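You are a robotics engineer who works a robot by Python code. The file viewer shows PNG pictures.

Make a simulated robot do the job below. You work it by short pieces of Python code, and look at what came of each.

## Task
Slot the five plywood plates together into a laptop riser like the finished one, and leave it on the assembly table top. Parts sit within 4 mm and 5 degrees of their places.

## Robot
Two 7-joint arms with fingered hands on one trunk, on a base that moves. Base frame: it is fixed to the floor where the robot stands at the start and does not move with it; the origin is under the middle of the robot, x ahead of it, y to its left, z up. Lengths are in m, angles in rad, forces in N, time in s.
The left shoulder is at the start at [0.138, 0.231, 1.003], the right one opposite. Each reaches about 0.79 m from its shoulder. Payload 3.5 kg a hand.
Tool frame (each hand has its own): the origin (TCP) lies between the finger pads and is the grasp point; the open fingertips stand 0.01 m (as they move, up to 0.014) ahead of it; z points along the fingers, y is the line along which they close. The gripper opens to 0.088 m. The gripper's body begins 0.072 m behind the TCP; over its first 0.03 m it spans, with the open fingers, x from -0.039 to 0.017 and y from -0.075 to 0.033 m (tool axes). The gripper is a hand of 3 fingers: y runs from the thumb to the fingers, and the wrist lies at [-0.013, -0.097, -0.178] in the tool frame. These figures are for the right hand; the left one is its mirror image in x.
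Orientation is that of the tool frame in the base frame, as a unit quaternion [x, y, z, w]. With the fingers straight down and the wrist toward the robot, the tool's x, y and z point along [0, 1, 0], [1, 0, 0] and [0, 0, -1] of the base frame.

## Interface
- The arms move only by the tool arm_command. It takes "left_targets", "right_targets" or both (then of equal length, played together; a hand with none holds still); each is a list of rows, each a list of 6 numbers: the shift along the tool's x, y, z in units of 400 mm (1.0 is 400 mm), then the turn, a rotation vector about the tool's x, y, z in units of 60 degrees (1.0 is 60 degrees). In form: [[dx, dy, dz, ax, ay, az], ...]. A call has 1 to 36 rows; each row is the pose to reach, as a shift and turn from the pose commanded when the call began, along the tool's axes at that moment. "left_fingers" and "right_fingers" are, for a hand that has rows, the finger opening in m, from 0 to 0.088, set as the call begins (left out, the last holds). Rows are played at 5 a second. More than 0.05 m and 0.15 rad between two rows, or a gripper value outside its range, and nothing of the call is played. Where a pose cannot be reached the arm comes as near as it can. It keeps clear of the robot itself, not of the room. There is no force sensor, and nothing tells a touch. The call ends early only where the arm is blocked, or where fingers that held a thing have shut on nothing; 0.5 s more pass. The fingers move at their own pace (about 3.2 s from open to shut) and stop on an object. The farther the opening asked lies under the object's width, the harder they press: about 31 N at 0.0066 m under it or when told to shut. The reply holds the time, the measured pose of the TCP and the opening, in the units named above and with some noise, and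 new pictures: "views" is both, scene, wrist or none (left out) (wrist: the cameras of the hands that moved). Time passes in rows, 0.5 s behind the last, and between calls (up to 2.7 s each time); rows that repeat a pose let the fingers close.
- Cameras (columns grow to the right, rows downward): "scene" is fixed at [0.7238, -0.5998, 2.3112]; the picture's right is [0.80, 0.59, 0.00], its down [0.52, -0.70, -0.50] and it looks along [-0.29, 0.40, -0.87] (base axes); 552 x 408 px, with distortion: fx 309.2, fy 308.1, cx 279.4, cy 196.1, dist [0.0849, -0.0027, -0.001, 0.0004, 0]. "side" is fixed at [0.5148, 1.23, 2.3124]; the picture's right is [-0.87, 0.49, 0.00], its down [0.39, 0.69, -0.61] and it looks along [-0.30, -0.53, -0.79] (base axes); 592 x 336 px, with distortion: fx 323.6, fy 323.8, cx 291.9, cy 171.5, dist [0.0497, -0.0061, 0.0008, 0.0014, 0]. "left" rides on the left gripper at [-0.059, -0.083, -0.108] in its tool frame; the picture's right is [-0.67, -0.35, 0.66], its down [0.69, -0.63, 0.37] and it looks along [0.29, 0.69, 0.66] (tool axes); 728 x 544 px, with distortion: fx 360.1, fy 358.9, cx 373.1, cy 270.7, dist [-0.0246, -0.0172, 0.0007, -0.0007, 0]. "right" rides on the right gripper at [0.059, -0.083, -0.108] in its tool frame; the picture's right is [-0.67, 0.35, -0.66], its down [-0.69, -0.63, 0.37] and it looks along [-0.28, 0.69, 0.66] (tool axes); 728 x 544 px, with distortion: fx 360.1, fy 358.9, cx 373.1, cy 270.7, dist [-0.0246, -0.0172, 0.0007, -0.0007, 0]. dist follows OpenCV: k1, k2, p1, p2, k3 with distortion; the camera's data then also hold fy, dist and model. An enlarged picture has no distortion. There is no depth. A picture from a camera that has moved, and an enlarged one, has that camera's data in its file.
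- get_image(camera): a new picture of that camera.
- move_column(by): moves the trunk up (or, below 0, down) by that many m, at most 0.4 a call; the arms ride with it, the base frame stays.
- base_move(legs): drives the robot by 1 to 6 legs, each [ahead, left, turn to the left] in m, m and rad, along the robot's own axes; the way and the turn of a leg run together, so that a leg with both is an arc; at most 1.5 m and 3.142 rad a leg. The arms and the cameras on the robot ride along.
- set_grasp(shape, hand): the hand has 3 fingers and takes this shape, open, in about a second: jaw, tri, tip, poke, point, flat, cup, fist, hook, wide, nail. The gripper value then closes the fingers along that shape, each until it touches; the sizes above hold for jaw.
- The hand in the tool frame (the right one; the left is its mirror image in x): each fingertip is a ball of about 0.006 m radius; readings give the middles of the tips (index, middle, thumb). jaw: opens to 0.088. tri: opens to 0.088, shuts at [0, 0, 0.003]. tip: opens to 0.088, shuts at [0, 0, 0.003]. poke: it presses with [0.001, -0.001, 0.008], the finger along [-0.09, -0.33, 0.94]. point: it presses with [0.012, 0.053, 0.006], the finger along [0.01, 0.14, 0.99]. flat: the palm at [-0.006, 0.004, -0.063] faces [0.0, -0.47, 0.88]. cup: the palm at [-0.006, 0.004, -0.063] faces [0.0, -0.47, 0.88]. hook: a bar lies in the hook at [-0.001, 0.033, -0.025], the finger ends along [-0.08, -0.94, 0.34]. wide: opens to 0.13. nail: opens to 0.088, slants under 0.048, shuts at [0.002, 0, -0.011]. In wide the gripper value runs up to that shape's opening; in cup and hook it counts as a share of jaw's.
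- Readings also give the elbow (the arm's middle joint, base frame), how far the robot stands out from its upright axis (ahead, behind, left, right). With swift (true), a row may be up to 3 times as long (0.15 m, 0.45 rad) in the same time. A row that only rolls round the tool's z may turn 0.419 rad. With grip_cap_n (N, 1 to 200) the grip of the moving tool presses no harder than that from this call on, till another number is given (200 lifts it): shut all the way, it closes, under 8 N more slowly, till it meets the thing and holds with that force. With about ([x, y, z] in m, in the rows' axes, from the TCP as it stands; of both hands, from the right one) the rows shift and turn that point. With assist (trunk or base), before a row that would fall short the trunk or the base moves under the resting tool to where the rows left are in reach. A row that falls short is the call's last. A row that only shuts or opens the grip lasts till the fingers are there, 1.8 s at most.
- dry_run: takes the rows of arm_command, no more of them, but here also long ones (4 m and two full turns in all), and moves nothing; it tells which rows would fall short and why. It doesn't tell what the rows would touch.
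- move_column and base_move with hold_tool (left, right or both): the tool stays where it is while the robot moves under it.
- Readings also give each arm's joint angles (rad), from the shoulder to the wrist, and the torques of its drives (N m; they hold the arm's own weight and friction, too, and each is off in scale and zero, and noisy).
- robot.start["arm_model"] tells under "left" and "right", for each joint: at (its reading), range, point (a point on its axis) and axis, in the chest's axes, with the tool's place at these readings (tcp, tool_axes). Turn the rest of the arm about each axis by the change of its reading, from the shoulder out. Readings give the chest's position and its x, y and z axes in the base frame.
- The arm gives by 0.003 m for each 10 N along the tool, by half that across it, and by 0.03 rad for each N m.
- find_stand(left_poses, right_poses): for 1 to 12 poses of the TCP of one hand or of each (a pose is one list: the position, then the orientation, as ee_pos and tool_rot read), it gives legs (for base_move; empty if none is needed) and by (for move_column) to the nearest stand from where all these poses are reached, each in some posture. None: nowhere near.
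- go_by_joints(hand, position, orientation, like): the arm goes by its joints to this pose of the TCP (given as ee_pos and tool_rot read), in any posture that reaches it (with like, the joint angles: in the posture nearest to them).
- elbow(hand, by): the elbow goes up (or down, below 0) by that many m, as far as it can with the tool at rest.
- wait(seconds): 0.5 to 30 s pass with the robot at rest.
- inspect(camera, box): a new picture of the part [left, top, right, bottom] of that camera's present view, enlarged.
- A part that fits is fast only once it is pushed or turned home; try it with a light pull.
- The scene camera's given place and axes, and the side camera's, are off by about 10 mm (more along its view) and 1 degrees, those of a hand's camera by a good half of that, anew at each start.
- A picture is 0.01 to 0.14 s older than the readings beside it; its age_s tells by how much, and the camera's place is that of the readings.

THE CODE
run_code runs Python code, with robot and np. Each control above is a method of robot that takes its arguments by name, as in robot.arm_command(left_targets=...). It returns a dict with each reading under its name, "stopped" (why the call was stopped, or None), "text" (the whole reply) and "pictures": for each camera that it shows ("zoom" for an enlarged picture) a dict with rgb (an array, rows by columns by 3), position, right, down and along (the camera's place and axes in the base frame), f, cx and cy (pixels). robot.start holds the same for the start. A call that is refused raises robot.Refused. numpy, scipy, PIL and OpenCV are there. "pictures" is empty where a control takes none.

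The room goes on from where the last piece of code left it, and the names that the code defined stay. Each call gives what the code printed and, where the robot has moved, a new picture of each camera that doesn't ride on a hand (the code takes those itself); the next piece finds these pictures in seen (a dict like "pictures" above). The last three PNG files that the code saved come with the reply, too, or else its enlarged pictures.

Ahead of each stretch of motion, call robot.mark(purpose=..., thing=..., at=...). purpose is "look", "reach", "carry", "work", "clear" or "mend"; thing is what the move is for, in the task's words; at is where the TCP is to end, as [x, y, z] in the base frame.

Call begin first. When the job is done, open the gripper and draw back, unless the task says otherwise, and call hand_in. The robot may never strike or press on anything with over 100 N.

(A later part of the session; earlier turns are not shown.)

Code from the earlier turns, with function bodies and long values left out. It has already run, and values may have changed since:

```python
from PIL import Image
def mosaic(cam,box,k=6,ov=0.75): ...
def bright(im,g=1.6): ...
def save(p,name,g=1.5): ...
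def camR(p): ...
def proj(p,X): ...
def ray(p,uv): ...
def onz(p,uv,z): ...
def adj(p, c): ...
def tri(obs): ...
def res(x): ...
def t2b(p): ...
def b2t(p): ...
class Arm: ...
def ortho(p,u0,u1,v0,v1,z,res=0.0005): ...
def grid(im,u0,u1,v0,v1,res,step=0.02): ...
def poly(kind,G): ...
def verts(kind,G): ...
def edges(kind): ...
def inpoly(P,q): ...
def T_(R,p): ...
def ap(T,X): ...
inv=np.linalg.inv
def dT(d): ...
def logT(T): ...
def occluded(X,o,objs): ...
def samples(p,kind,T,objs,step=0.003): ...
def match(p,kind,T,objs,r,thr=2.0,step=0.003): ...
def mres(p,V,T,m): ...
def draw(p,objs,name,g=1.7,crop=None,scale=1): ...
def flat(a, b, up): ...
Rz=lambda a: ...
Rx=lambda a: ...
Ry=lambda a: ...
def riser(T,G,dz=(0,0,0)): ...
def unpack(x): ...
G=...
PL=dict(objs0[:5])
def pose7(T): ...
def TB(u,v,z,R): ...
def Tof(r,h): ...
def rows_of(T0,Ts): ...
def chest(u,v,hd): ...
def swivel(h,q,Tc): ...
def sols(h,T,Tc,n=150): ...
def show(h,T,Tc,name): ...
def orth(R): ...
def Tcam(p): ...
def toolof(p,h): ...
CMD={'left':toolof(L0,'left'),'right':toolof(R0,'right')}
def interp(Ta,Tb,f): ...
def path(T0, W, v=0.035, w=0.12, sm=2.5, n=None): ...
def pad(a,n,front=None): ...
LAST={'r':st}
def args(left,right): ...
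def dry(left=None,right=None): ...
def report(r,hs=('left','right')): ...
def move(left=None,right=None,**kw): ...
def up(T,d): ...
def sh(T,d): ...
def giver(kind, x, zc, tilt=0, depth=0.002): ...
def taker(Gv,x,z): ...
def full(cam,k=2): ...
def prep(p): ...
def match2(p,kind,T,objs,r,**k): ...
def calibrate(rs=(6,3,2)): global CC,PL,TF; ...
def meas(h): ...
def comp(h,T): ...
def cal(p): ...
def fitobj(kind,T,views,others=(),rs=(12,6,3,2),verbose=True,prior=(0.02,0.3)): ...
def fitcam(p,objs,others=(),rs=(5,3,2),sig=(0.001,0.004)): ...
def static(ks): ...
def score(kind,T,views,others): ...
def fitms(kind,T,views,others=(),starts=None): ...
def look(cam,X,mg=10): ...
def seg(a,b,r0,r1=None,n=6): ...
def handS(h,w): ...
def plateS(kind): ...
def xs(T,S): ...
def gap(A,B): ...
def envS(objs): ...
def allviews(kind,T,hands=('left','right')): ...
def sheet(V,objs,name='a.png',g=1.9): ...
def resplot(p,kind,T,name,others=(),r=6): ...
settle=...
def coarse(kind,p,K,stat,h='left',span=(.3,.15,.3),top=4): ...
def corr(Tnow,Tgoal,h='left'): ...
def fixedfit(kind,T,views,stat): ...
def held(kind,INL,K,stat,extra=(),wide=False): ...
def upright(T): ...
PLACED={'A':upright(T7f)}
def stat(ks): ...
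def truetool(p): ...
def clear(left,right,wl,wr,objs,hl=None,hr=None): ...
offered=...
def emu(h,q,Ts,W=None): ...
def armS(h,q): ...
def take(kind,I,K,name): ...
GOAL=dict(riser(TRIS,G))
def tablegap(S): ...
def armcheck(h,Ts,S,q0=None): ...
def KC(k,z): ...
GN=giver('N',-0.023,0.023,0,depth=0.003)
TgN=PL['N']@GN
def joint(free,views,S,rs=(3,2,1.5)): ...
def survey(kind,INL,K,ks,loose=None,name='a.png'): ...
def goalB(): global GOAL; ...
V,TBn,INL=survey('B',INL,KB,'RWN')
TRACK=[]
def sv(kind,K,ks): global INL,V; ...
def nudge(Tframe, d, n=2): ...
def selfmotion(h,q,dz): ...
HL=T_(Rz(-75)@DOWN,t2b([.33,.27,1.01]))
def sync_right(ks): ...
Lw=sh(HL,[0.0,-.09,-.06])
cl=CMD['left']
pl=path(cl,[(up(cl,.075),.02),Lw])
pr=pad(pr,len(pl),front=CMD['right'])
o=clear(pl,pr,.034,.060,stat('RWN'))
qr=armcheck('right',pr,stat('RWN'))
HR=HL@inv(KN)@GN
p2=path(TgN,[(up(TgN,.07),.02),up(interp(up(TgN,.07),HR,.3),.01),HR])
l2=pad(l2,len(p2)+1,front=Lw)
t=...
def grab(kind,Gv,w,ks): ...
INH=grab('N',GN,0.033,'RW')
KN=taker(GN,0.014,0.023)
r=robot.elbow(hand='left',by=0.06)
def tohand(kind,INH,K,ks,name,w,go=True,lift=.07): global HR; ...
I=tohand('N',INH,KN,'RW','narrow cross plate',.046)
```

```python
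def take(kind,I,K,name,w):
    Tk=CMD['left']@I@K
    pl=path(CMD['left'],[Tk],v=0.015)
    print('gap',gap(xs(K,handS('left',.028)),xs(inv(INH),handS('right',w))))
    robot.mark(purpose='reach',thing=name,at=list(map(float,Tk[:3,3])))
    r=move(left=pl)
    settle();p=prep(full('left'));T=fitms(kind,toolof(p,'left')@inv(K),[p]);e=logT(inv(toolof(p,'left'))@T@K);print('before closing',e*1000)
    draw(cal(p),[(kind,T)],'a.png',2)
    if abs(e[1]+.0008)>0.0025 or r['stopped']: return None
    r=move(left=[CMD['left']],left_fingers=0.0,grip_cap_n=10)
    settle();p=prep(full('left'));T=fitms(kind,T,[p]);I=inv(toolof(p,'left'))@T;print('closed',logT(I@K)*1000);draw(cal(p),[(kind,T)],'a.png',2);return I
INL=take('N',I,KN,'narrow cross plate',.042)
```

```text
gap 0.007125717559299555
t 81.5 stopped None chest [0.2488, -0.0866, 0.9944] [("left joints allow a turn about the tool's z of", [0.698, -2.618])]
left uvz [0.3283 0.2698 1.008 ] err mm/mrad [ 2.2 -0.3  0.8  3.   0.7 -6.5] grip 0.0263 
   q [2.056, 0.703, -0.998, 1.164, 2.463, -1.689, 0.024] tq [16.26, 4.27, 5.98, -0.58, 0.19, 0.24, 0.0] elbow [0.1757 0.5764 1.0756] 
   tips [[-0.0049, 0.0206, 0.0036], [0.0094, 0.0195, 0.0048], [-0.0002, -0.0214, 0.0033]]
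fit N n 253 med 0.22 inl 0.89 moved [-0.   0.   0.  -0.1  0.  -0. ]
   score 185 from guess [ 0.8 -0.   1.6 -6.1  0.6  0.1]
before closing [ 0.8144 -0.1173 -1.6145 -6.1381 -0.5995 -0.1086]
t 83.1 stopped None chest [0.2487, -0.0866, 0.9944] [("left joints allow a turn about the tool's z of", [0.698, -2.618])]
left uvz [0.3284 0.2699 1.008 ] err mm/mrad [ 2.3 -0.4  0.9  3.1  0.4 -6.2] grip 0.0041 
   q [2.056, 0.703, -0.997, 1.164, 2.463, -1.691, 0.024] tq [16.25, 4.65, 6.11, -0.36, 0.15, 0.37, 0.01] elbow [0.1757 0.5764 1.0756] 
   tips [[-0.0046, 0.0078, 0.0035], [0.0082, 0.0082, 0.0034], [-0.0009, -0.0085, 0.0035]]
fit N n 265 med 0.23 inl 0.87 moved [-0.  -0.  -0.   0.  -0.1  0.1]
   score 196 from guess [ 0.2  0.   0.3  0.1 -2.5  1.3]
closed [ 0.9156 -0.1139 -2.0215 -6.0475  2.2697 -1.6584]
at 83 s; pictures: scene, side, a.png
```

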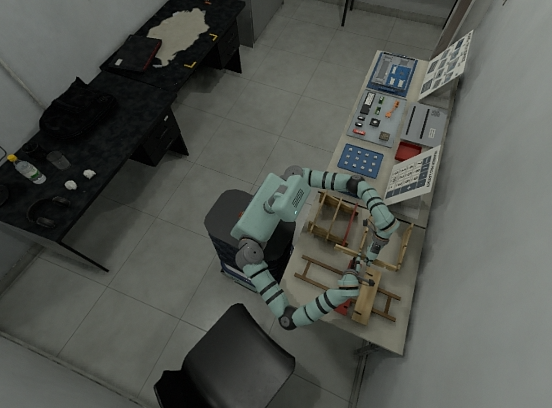

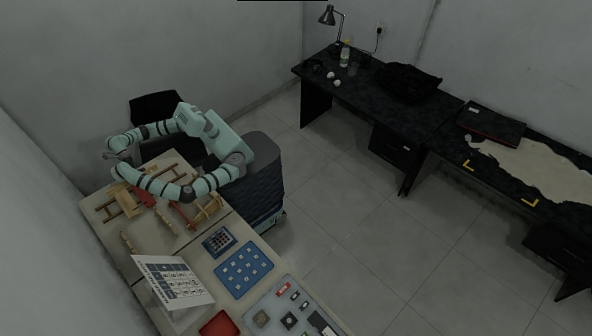

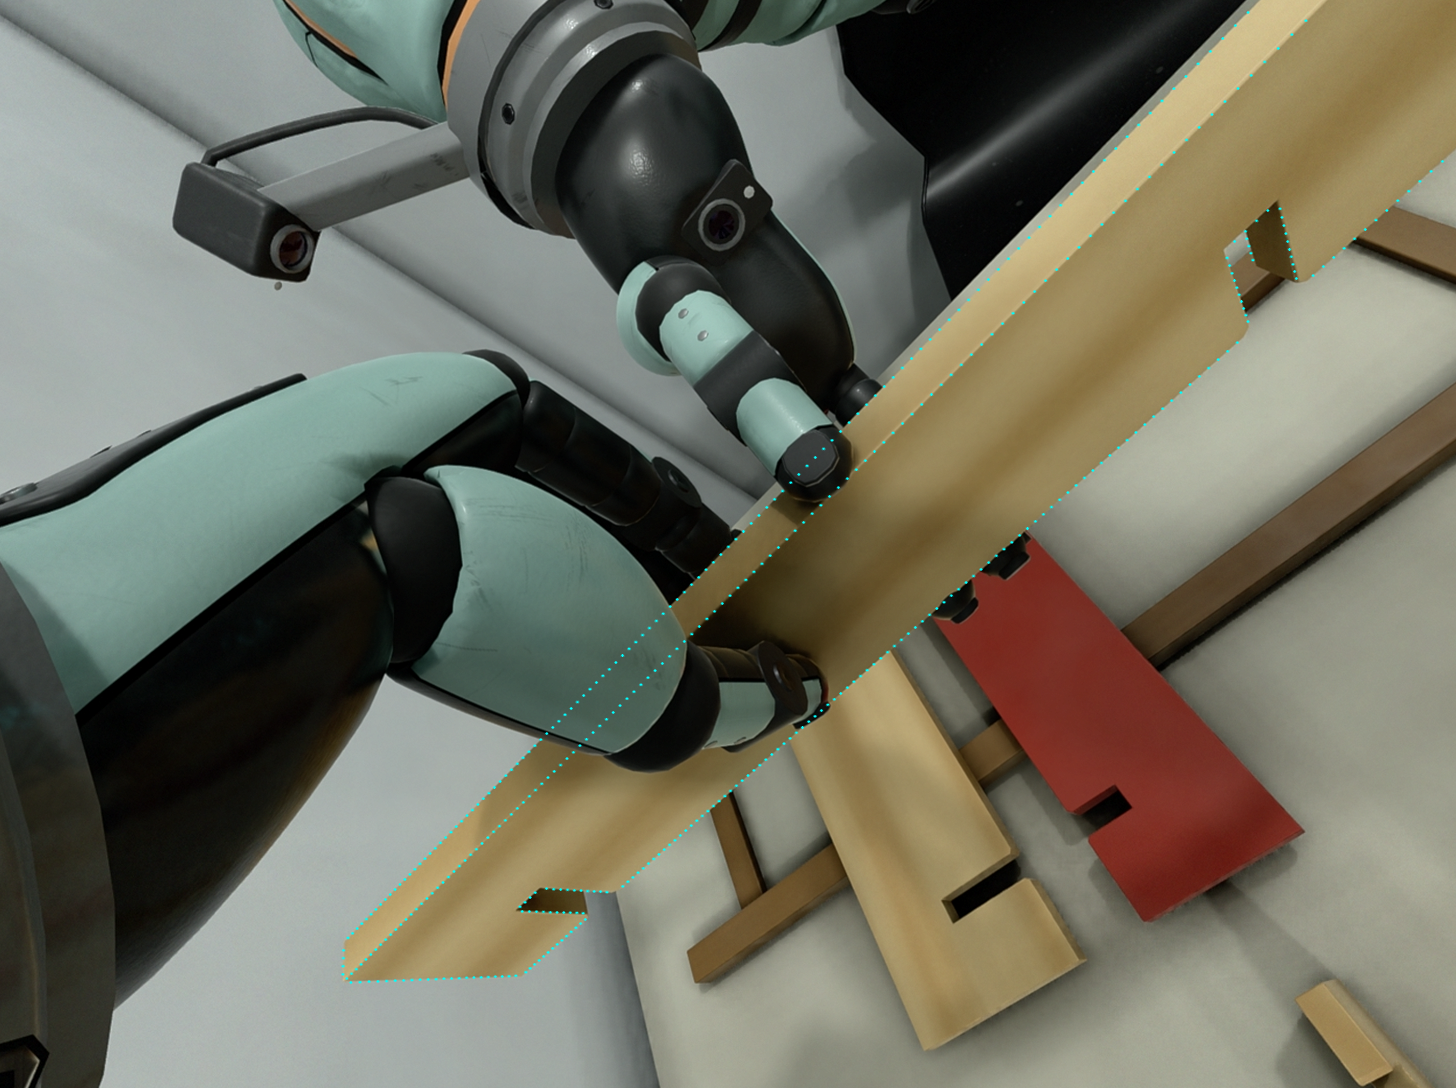

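```python
SLOT={'R':0,'N':1,'W':2}
def goalC(k):
    i=SLOT[k];a,b=[ap(PLACED[s],[G['x%d'%i],0,G['b%d'%i]]) for s in 'AB'];d=a-b
    GOAL[k]=T_(Rz(np.degrees(np.arctan2(d[1],d[0]))),(a+b)/2-[0,0,G[k+'d']]);return GOAL[k]
def deliver(kind,K,ks,name,rise,nextT,wnext,go=True):
    c=CMD['right'];cl=CMD['left'];Tp=goalC(kind)@inv(INL)
    pr=[c]*3+path(c,[(sh(c,[0,0,-.075]),.02),nextT])
    pl=[cl]*6+path(cl,[up(Tp,rise+.045),(up(Tp,rise),.015)],v=.025,w=.08)
    o=clear(pl,pr,.004,wnext,stat(ks),hl=(kind,INL));armcheck('left',pl+[Tp],stat(ks));armcheck('right',pr,stat(ks))
    if dry(pl+[Tp],pr) and o[1,5:].min()>=8 and o[2].min()>=8 and o[3].min()>20 and go:
        robot.mark(purpose='carry',thing=name,at=list(map(float,Tp[:3,3])))
        return move(pl,pr,right_fingers=wnext)
def sv(kind,K,ks):
    global INL,V
    V,T,INL=survey(kind,INL,K,ks,loose=LOOSE)
    goalC(kind);e=logT(inv(CMD['left'])@truetool(V[0]));TRACK.append((CMD['left'].copy(),truetool(V[0]),T))
    print('>> to goal',np.round(logT(inv(GOAL[kind])@T)*1000,2),' tool vs cmd',np.round(e*1000,2))
    i=SLOT[kind]
    for s,sg in (('A',1),('B',-1)):
        x=ap(inv(PLACED[s])@T,[sg*G['cs'],0,0]);print('   slot',s,'along cross (u) %.2f  across (v) %.2f  over side slot bottom %.1f'%(-x[1]*1e3,(x[0]-G['x%d'%i])*1e3,(x[2]-G['b%d'%i])*1e3),'lean',np.round(PLACED[s][2,1]*1e3,1))
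    return T
LOOSE=None
GR=giver('R',-0.023,0.029,0,depth=0.003);KR=taker(GR,0.014,0.033);TgR=PL['R']@GR
r=deliver('N',KN,'RW','narrow cross plate',.066,up(TgR,.05),.072)
if r: TN=sv('N',KN,'RW')
```

```text
hand-hand [5, 5, 5, 7, 8, 10, 22, 46, 72, 95, 118, 142, 166, 191, 215, 238, 251, 256, 254, 250, 247, 244, 244, 246, 249, 248, 247]
L-R with loads [5, 5, 5, 7, 8, 10, 22, 46, 72, 95, 118, 142, 166, 191, 215, 238, 251, 255, 254, 250, 247, 244, 236, 228, 224, 222, 222]
L-env [147, 147, 147, 147, 147, 147, 145, 136, 124, 112, 104, 99, 93, 82, 71, 59, 46, 34, 22, 15, 13, 13, 13, 13, 13, 13, 13]
R-env [132, 132, 132, 132, 132, 132, 132, 130, 126, 120, 114, 109, 103, 96, 90, 84, 79, 73, 68, 64, 59, 55, 51, 48, 44, 42, 41]
left arm gaps [57, 57, 57, 57, 57, 57, 56, 55, 53, 51, 49, 48, 47, 46, 45, 45, 43, 39, 36, 34, 33, 18] end q [ 1.66  0.89 -0.91  0.96  2.46 -1.75 -0.53] elbow [0.165  0.6638 0.984 ]
right arm gaps [111, 111, 111, 111, 113, 115, 117, 121, 126, 132, 137, 142, 146, 150, 153, 155, 158, 160, 161, 162, 163, 163, 164, 164, 164, 164, 163] end q [ 1.8   1.13 -1.17  2.01 -2.56  1.7  -2.37] elbow [ 0.0769 -0.1067  1.0339]
DRY 22 27 every row is in reach
t 90.8 stopped None chest [0.2481, -0.0869, 0.9946] [("left joints allow a turn about the tool's z of", [0.349, -3.142]), ("right joints allow a turn about the tool's z of", [5.76, -0.524])]
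left uvz [0.4188 0.4609 0.9161] err mm/mrad [ 1.8 -1.5  0.4  1.9 -0.7 -6.3] grip 0.0033 
   q [1.794, 0.911, -0.923, 0.935, 2.548, -1.861, -0.414] tq [17.26, 4.73, 5.47, 0.92, 0.25, 0.33, 0.05] elbow [0.1662 0.6557 1.0219] 
   tips [[-0.0065, 0.0076, 0.0039], [0.0082, 0.0082, 0.0034], [-0.0009, -0.0093, 0.0037]]
right uvz [0.305  0.1611 0.8682] err mm/mrad [-0.2 -0.7  1.2 -1.5 -0.7 -3.6] grip 0.073 
   q [1.798, 1.126, -1.178, 2.009, -2.564, 1.695, -2.374] tq [12.4, 3.58, 5.6, -0.2, -0.34, -0.27, 0.05] elbow [ 0.0785 -0.1032  1.0342] 
   tips [[0.0051, 0.042, 0.004], [-0.0088, 0.0423, 0.0034], [-0.0001, -0.043, 0.0019]]
fit N n 282 med 0.24 inl 0.9 moved [ 0.   0.  -0.  -0.1  0.  -0.1]
   score 208 from guess [  0.    0.4  -0.7  29.8 -30.1  29.9]
fit N n 473 med 0.1 inl 0.98 moved [ 0.   0.2  0.   5.7 -0.3  0.3]
joint {'left:A': (92, 88), 'left:B': (76, 75), 'left:N': (276, 82), 'scene:A': (326, 97), 'scene:B': (324, 96), 'scene:N': (296, 95), 'side:A': (235, 94), 'side:B': (164, 91), 'side:N': (171, 100)}
A moved [ 0.03 -0.01 -0.02  0.02  0.02  0.18]
B moved [-0.21  0.06  0.01 -0.01  0.    0.64]
in hand [  0.2  -0.2  -1.7  23.8  32.3 -31.7]
>> to goal [  0.63   1.88  64.76  33.42 -31.22  35.44]  tool vs cmd [ 0.93 -1.5   0.45  1.18 -1.35 -4.67]
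   slot A along cross (u) 0.37  across (v) 5.20  over side slot bottom 45.6 lean 0.4
   slot B along cross (u) 0.87  across (v) -1.43  over side slot bottom 39.6 lean -0.0
at 91 s; pictures: scene, side, a.png
```

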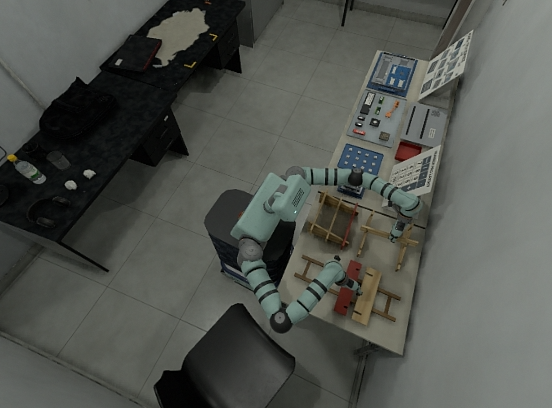

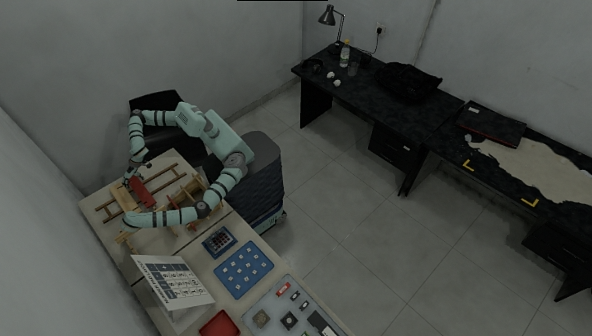

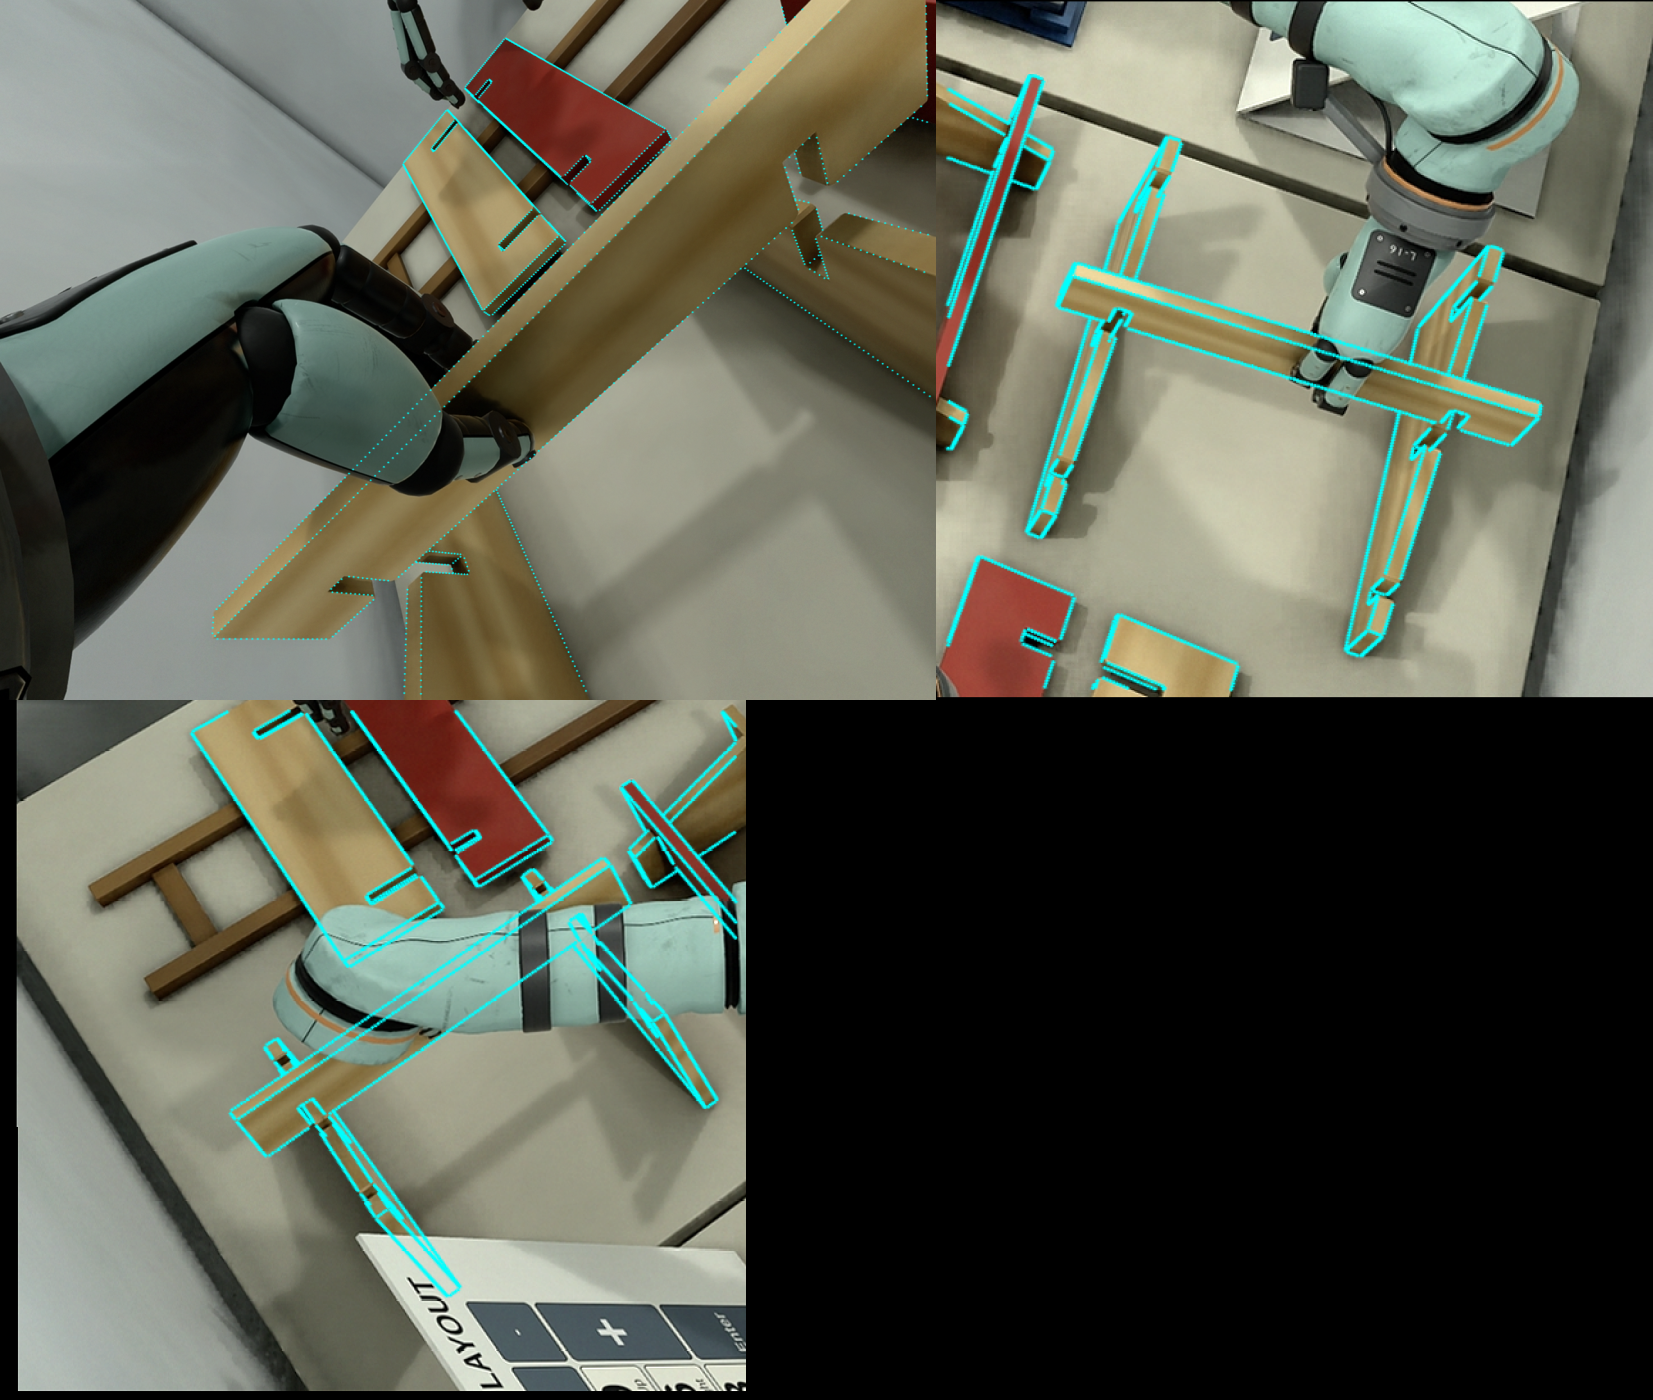

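```python
pl=path(CMD['left'],[corr(TN,up(GOAL['N'],.063)),corr(TN,up(GOAL['N'],.056))],v=0.003,w=0.025,sm=1.5)
r=move(left=pl);TN=sv('N',KN,'RW')
def closeup(kind,T,name='a.png'):
    ims=[];p=robot.get_image(camera='left')['pictures']['left'];p['cam']='left';p['dv']=V[0]['dv'];i=SLOT[kind]
    for s in 'AB':
        X=ap(PLACED[s],[G['x%d'%i],0,G['b%d'%i]+.022]);uv=proj(cal(p),X)[0];l=int(np.clip(uv[0]-72,0,728-145));t=int(np.clip(uv[1]-54,0,544-108))
        ims.append(bright(robot.inspect(camera='left',box=[l,t,l+145,t+108])['pictures']['zoom']['rgb'],2.4))
    Image.fromarray(np.hstack(ims)).save(name)
closeup('N',TN)
```

```text
t 92.3 stopped None chest [0.2482, -0.0869, 0.9945] [("left joints allow a turn about the tool's z of", [0.175, -3.142])]
left uvz [0.4192 0.459  0.9075] err mm/mrad [ 2.2 -1.3 -0.3  2.9  2.  -6.6] grip 0.0033 
   q [1.784, 0.878, -0.911, 0.867, 2.592, -1.902, -0.454] tq [17.1, 5.31, 5.2, 1.08, 0.27, 0.33, 0.01] elbow [0.169  0.6498 1.0141] 
   tips [[-0.0065, 0.0076, 0.0039], [0.0082, 0.0082, 0.0034], [-0.0009, -0.0093, 0.0037]]
fit N n 278 med 0.26 inl 0.87 moved [ 0.   0.   0.  -0.1  0.2 -0.2]
   score 202 from guess [-0.1  0.  -0.1  1.5 -1.4 -0.8]
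fit N n 453 med 0.09 inl 0.96 moved [ 0.   0.3 -0.   7.  -1.3 -0.8]
joint {'left:A': (84, 80), 'left:B': (70, 68), 'left:N': (271, 87), 'scene:A': (327, 97), 'scene:B': (323, 95), 'scene:N': (298, 96), 'side:A': (216, 93), 'side:B': (158, 92), 'side:N': (153, 94)}
A moved [ 0.   -0.02 -0.    0.03  0.01  0.19]
B moved [ 0.11 -0.02  0.22 -0.03  0.02 -0.12]
in hand [  0.1  -0.2  -1.7  25.3  33.6 -30.9]
>> to goal [ 0.69 -0.86 55.85  3.97 -2.68 -0.98]  tool vs cmd [ 1.59 -0.64  0.43  4.05  0.86 -4.94]
   slot A along cross (u) 0.54  across (v) -0.95  over side slot bottom 34.0 lean 0.4
   slot B along cross (u) 0.83  across (v) -0.76  over side slot bottom 33.3 lean -0.0
at 92 s; pictures: scene, side, a.png
```

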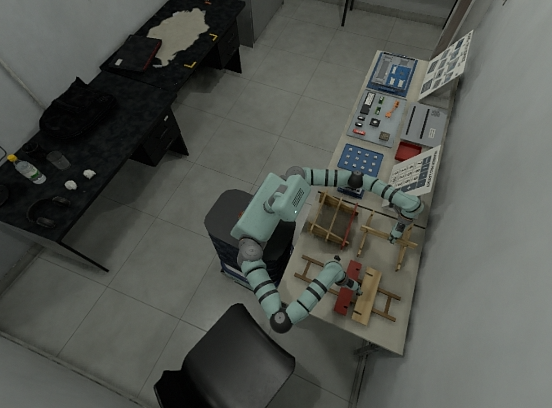

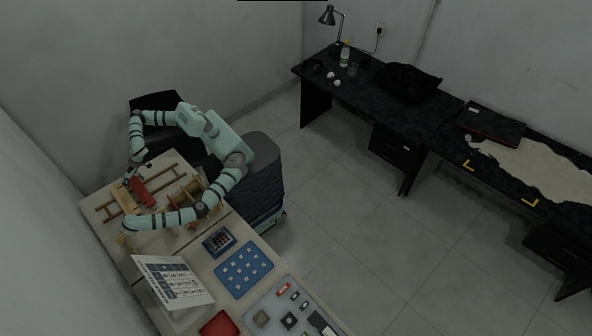

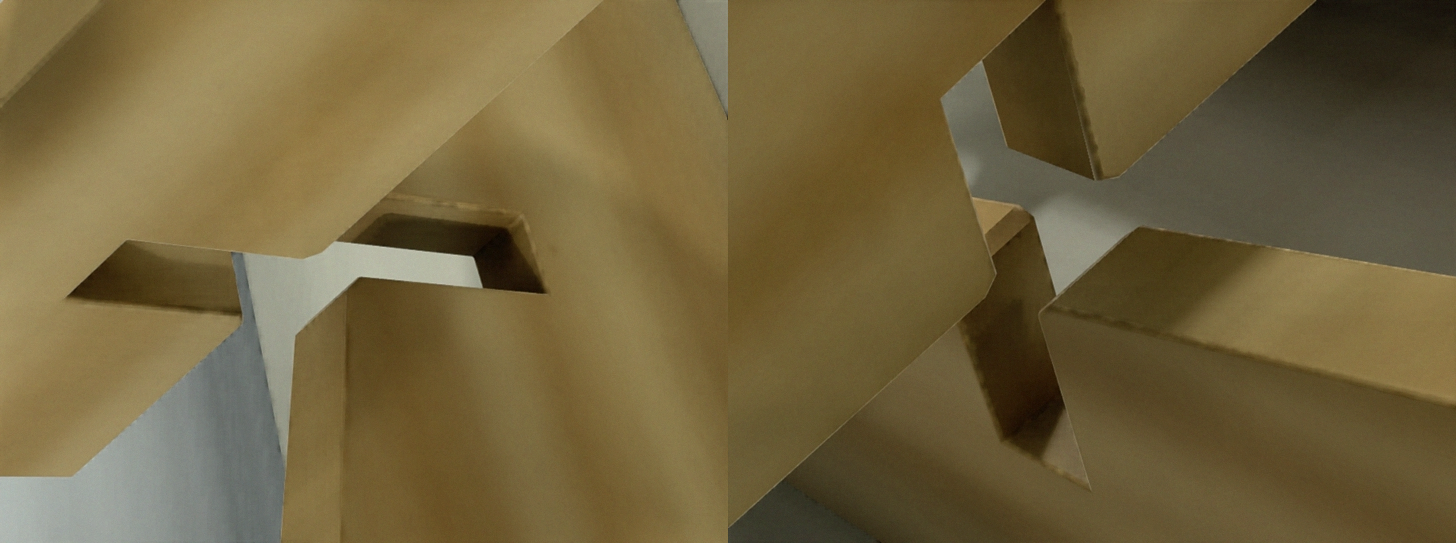

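```python
r=nudge(up(GOAL['N'],.055),[-0.7,0.8,-3,0,0,0],n=3);TN=sv('N',KN,'RW');closeup('N',TN)
```

```text
t 93.2 stopped None chest [0.2481, -0.0869, 0.9946] [("left joints allow a turn about the tool's z of", [0.175, -3.142])]
left uvz [0.417  0.4583 0.9035] err mm/mrad [ 0.8  0.2  0.9  5.1  2.6 -6.5] grip 0.0033 
   q [1.773, 0.885, -0.908, 0.883, 2.588, -1.894, -0.456] tq [16.81, 5.39, 5.31, 0.87, 0.37, 0.31, 0.0] elbow [0.1698 0.6519 1.0146] 
   tips [[-0.0065, 0.0076, 0.0039], [0.0082, 0.0082, 0.0034], [-0.0009, -0.0093, 0.0037]]
fit N n 277 med 0.24 inl 0.9 moved [-0.  -0.  -0.  -0.2 -0.1  0. ]
   score 204 from guess [-0.1 -0.   0.  -0.3  0.3  0.4]
fit N n 459 med 0.08 inl 0.97 moved [ 0.   0.2 -0.   5.9 -1.  -0.3]
joint {'left:A': (81, 87), 'left:B': (76, 78), 'left:N': (272, 88), 'scene:A': (324, 97), 'scene:B': (321, 95), 'scene:N': (298, 97), 'side:A': (224, 91), 'side:B': (159, 93), 'side:N': (155, 97)}
A moved [ 0.05  0.    0.    0.02  0.01 -0.01]
B moved [-0.01 -0.01 -0.   -0.02  0.01  0.05]
in hand [  0.   -0.2  -1.7  25.   33.4 -31.3]
>> to goal [-0.33  0.49 53.32  3.99 -2.82 -1.31]  tool vs cmd [ 1.23 -1.16 -0.02  4.43  1.77 -5.  ]
   slot A along cross (u) -0.47  across (v) 0.36  over side slot bottom 31.5 lean 0.4
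   slot B along cross (u) -0.20  across (v) 0.61  over side slot bottom 30.8 lean -0.1
at 93 s; pictures: scene, side, a.png
```

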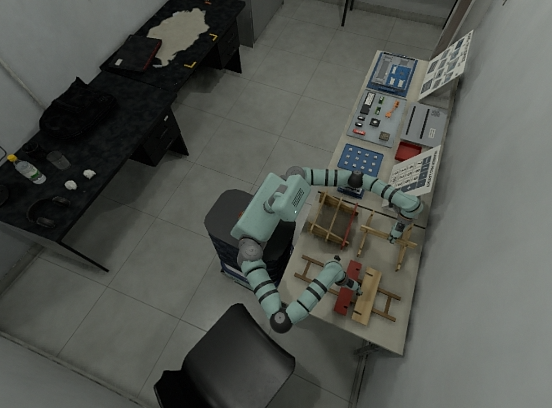

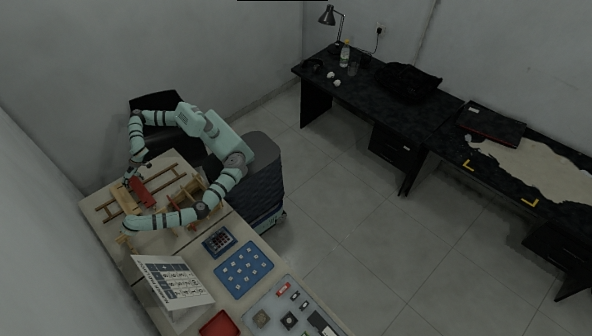

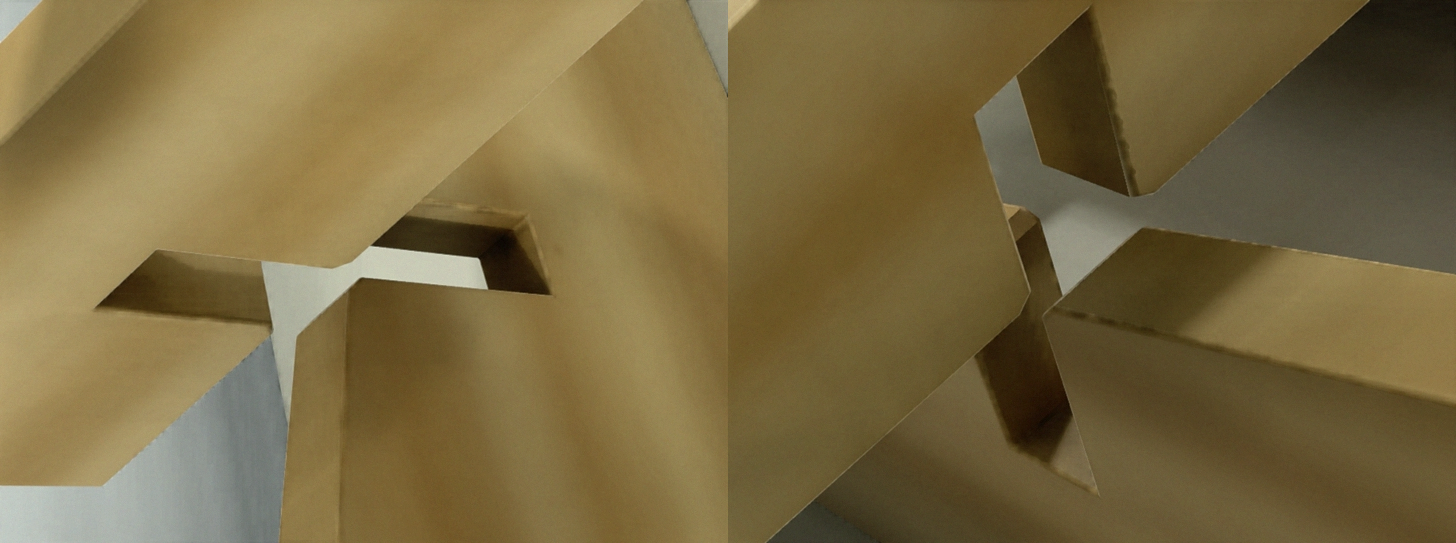

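```python
LOOSE=np.array([.003,.003,.0002,.01,.001,.02])
def lower(kind,dz,dxy=(0,0),rot=(0,0,0),v=0.003,h=.04):
    Fr=up(GOAL[kind],h);D=Fr@dT(np.r_[dxy,0,rot]/1000)@inv(Fr);c=D@CMD['left']
    return move(left=path(CMD['left'],[(up(c,-min(.0015,dz/2)),.0015),up(c,-dz)],v=v,sm=1.5))
r=lower('N',.008,(.2,-.3),v=.002);TN=sv('N',KN,'RW');closeup('N',TN)
```

```text
t 94.8 stopped None chest [0.2481, -0.0869, 0.9946] [("left joints allow a turn about the tool's z of", [0.349, -3.142])]
left uvz [0.4174 0.4583 0.8953] err mm/mrad [ 0.9 -0.2  1.   3.   2.3 -7. ] grip 0.0033 
   q [1.756, 0.881, -0.904, 0.892, 2.574, -1.876, -0.468] tq [16.71, 4.98, 5.43, 1.14, 0.32, 0.36, -0.01] elbow [0.1689 0.6538 1.0058] 
   tips [[-0.0065, 0.0076, 0.0039], [0.0082, 0.0082, 0.0034], [-0.0009, -0.0093, 0.0037]]
fit N n 275 med 0.24 inl 0.92 moved [-0. -0.  0.  0. -0.  0.]
   score 202 from guess [-0.   0.   0.   0.4  1.8 -1.3]
fit N n 457 med 0.08 inl 0.96 moved [ 0.1  0.3 -0.   7.8 -1.9 -0.3]
joint {'left:A': (73, 89), 'left:B': (62, 83), 'left:N': (269, 92), 'scene:A': (325, 96), 'scene:B': (326, 94), 'scene:N': (295, 97), 'side:A': (220, 91), 'side:B': (158, 93), 'side:N': (159, 93)}
A moved [-0.   -0.01 -0.    0.16  0.15  0.13]
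B moved [-0.   -0.07 -0.01 -1.27 -0.08 -0.08]
in hand [  0.   -0.2  -1.7  25.4  31.6 -30. ]
>> to goal [-0.13  0.18 44.43  4.01 -1.14 -2.3 ]  tool vs cmd [ 1.33 -1.18  0.88  4.01  1.64 -5.16]
   slot A along cross (u) -0.28  across (v) -0.04  over side slot bottom 22.4 lean 0.6
   slot B along cross (u) 0.03  across (v) 0.40  over side slot bottom 22.0 lean -1.3
at 95 s; pictures: scene, side, a.png
```

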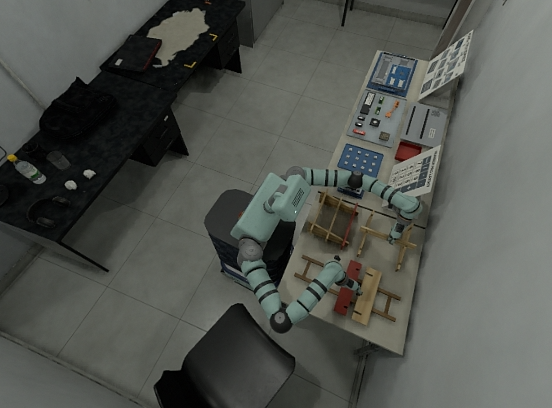

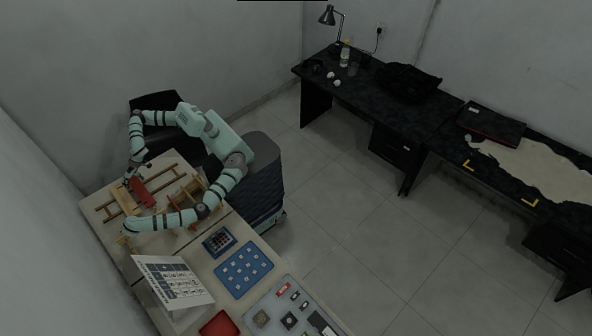

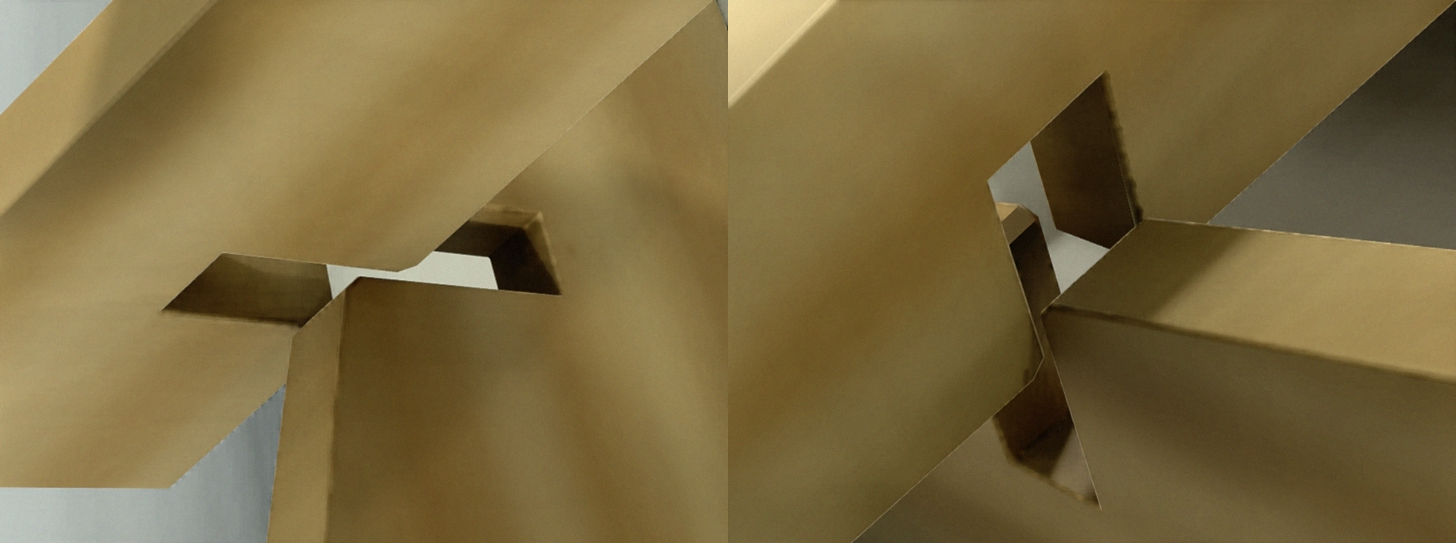

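```python
robot.mark(purpose='work',thing='narrow cross plate',at=list(map(float,(GOAL['N']@inv(INL))[:3,3])))
r=lower('N',.0125,(0,0),v=.004);TN=sv('N',KN,'RW')
e=logT(inv(GOAL['N'])@TN)*1000
if max(abs(e[0]),abs(e[1])+abs(e[5])*.095)<0.7 and e[2]<33.5:
    r=lower('N',.014,(-.5*e[0],-.5*e[1]),v=.003);TN=sv('N',KN,'RW')
closeup('N',TN)
```

```text
t 96.2 stopped None chest [0.2481, -0.0869, 0.9946] [("left joints allow a turn about the tool's z of", [0.349, -3.142])]
left uvz [0.4176 0.459  0.8834] err mm/mrad [ 1.1 -0.8  0.4  3.5  2.2 -6.6] grip 0.0025 
   q [1.728, 0.883, -0.899, 0.911, 2.553, -1.852, -0.485] tq [17.01, 5.51, 5.38, 0.91, 0.39, 0.24, 0.02] elbow [0.1658 0.6551 1.0022] 
   tips [[-0.0065, 0.0076, 0.0039], [0.0089, 0.0073, 0.0047], [-0.0009, -0.0093, 0.0037]]
fit N n 245 med 0.25 inl 0.91 moved [ 0.   0.   0.  -0.3  0.1 -0.2]
   score 174 from guess [-0.4  0.3  0.1 14.3 23.9 -5.6]
fit N n 470 med 0.08 inl 0.96 moved [ 0.1  0.3 -0.   8.6 -1.5 -0.3]
joint {'left:A': (60, 100), 'left:B': (80, 81), 'left:N': (237, 89), 'scene:A': (325, 96), 'scene:B': (323, 95), 'scene:N': (299, 96), 'side:A': (247, 91), 'side:B': (156, 92), 'side:N': (163, 93)}
A moved [ 0.06  0.    0.12  1.17  0.14 -0.04]
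B moved [ 0.09  0.1   0.1  -5.7  -0.05 -0.7 ]
in hand [  0.1  -0.   -1.5  39.5   7.4 -24.9]
>> to goal [-0.81  0.72 32.17 19.55 22.96 -7.94]  tool vs cmd [ 0.89 -1.5   0.68  4.67  1.47 -5.07]
   slot A along cross (u) -1.21  across (v) -0.01  over side slot bottom 7.9 lean 1.8
   slot B along cross (u) -0.34  across (v) 1.45  over side slot bottom 12.1 lean -7.0
at 96 s; pictures: scene, side, a.png
```

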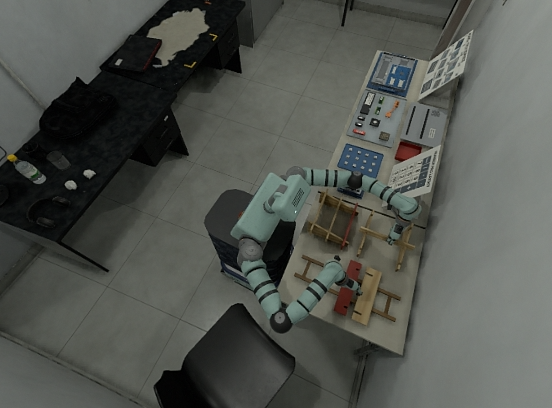

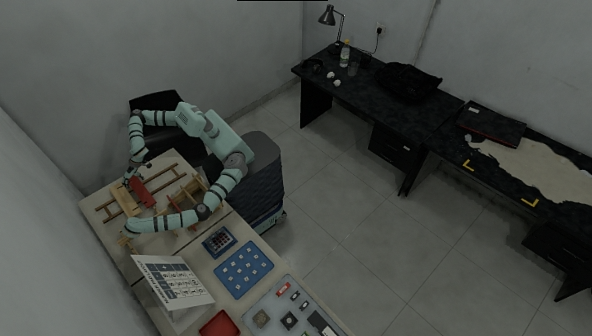

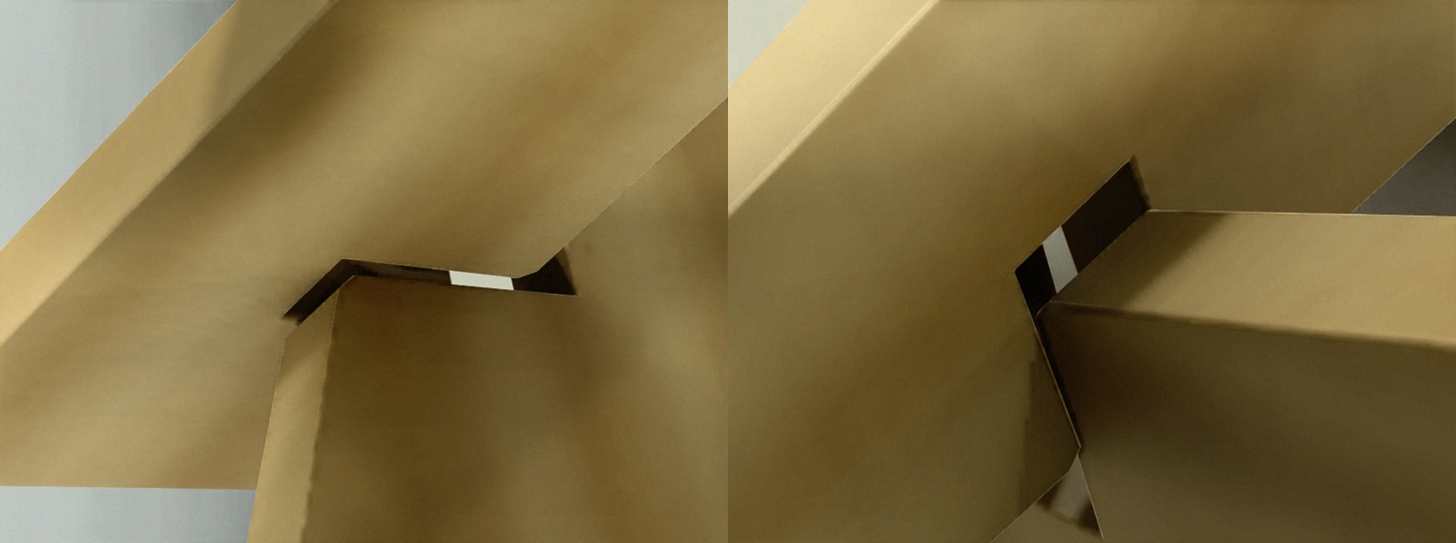

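```python
pl=path(CMD['left'],[corr(TN,up(GOAL['N'],.0315)@dT(np.array([-.15,.15,0,0,0,0])/1000))],v=0.002,w=0.015,sm=1.2)
r=move(left=pl);TN=sv('N',KN,'RW');closeup('N',TN)
```

```text
t 97.3 stopped None chest [0.2481, -0.0869, 0.9946] [("left joints allow a turn about the tool's z of", [0.349, -3.142])]
left uvz [0.4176 0.4589 0.8855] err mm/mrad [ 0.9 -0.7 -2.   0.4  0.2 -7.5] grip 0.0024 
   q [1.705, 0.902, -0.88, 0.951, 2.536, -1.806, -0.497] tq [16.56, 5.8, 5.86, 1.13, 0.29, 0.34, 0.04] elbow [0.163  0.6639 0.9977] 
   tips [[-0.0065, 0.0076, 0.0039], [0.0089, 0.0073, 0.0047], [-0.0009, -0.0093, 0.0037]]
fit N n 244 med 0.24 inl 0.9 moved [ 0.   0.   0.  -0.4  0.2 -0.2]
   score 179 from guess [-0.2  0.1  0.2  0.6 11.1 -3.7]
fit N n 472 med 0.09 inl 0.96 moved [-0.   0.3 -0.   8.4 -0.1 -0.5]
joint {'left:A': (61, 98), 'left:B': (81, 87), 'left:N': (236, 87), 'scene:A': (327, 96), 'scene:B': (323, 95), 'scene:N': (297, 97), 'side:A': (253, 92), 'side:B': (154, 91), 'side:N': (171, 94)}
A moved [-0.63 -0.02  0.01 -1.26  0.31 -0.75]
B moved [-0.13  0.16  0.    6.75 -0.02 -0.38]
in hand [  0.2  -0.1  -1.6  39.9  -3.8 -21.4]
>> to goal [-0.52 -0.23 32.65 -1.94 11.84 -0.61]  tool vs cmd [ 0.88 -0.71 -0.31  1.33 -0.4  -4.55]
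   slot A along cross (u) -0.77  across (v) -0.29  over side slot bottom 9.4 lean 0.5
   slot B along cross (u) -0.27  across (v) -0.17  over side slot bottom 11.5 lean -0.3
at 97 s; pictures: scene, side, a.png
```

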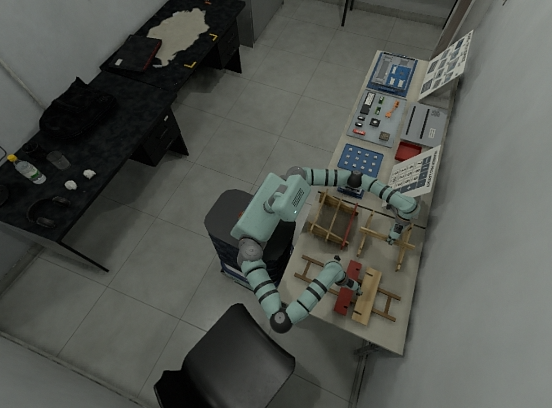

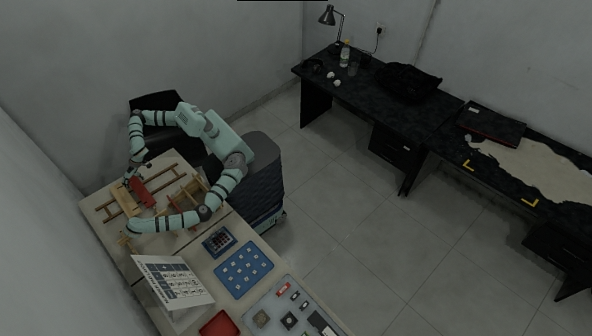

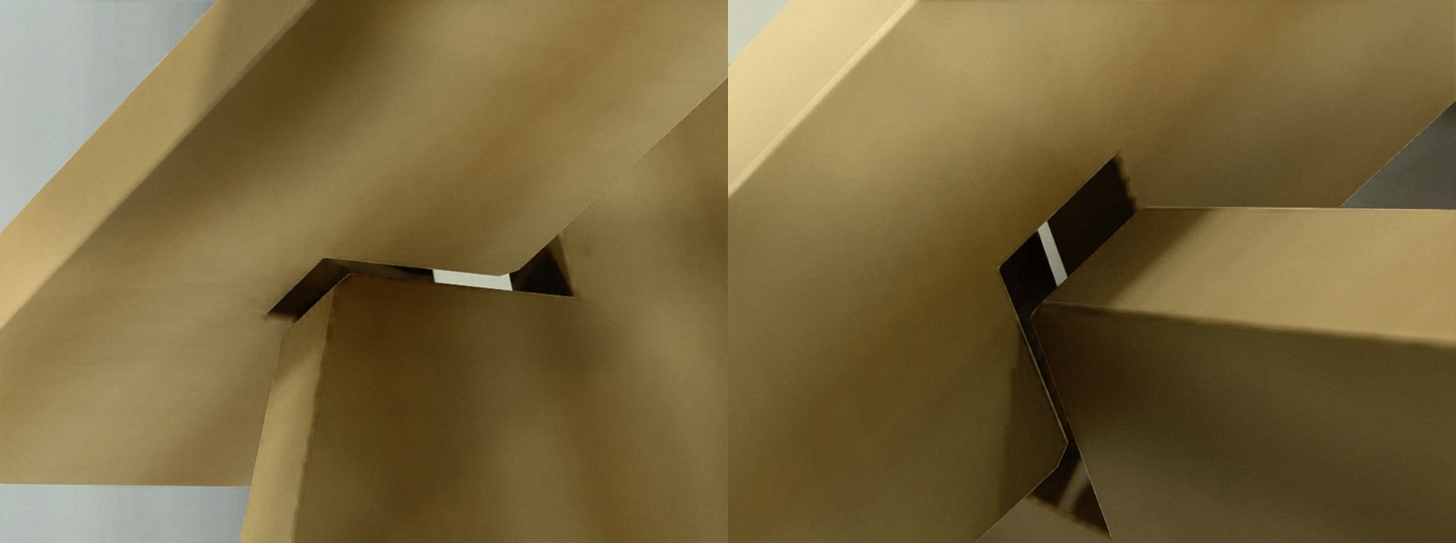

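```python
r=lower('N',.005,(.35,.1),v=.002);TN=sv('N',KN,'RW');closeup('N',TN)
```

```text
t 98.4 stopped None chest [0.2479, -0.0869, 0.9946] [("left joints allow a turn about the tool's z of", [0.349, -3.142])]
left uvz [0.418  0.4591 0.8797] err mm/mrad [ 1.  -0.8 -1.2  0.3  1.2 -7. ] grip 0.0033 
   q [1.696, 0.897, -0.878, 0.946, 2.529, -1.801, -0.508] tq [16.18, 5.96, 5.52, 1.1, 0.19, 0.38, 0.03] elbow [0.1672 0.6608 0.9939] 
   tips [[-0.0065, 0.0076, 0.0039], [0.0096, 0.0082, 0.0028], [-0.0009, -0.0093, 0.0037]]
fit N n 229 med 0.2 inl 0.93 moved [ 0.   0.   0.  -0.3  0.2 -0.2]
   score 170 from guess [  0.9  -0.   -0.4  -2.9 -53.5   4.7]
fit N n 455 med 0.08 inl 0.95 moved [ 0.   0.3 -0.   9.2 -0.1 -0.3]
joint {'left:A': (61, 91), 'left:B': (90, 90), 'left:N': (226, 92), 'scene:A': (327, 97), 'scene:B': (321, 97), 'scene:N': (298, 94), 'side:A': (267, 89), 'side:B': (163, 90), 'side:N': (154, 94)}
A moved [  0.01  -1.65   0.09 -14.19   0.03   9.46]
B moved [-0.08  0.01 -0.01 -0.   -0.07 -0.  ]
in hand [ -0.2  -0.2  -1.9  37.6  49.9 -25. ]
>> to goal [  0.9    0.02  27.14  -5.85 -40.14   3.31]  tool vs cmd [ 1.4  -0.88 -0.23  0.86 -1.05 -4.89]
   slot A along cross (u) 0.24  across (v) 0.34  over side slot bottom 8.8 lean -13.7
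   slot B along cross (u) 1.68  across (v) -0.30  over side slot bottom 1.1 lean -0.3
at 98 s; pictures: scene, side, a.png
```

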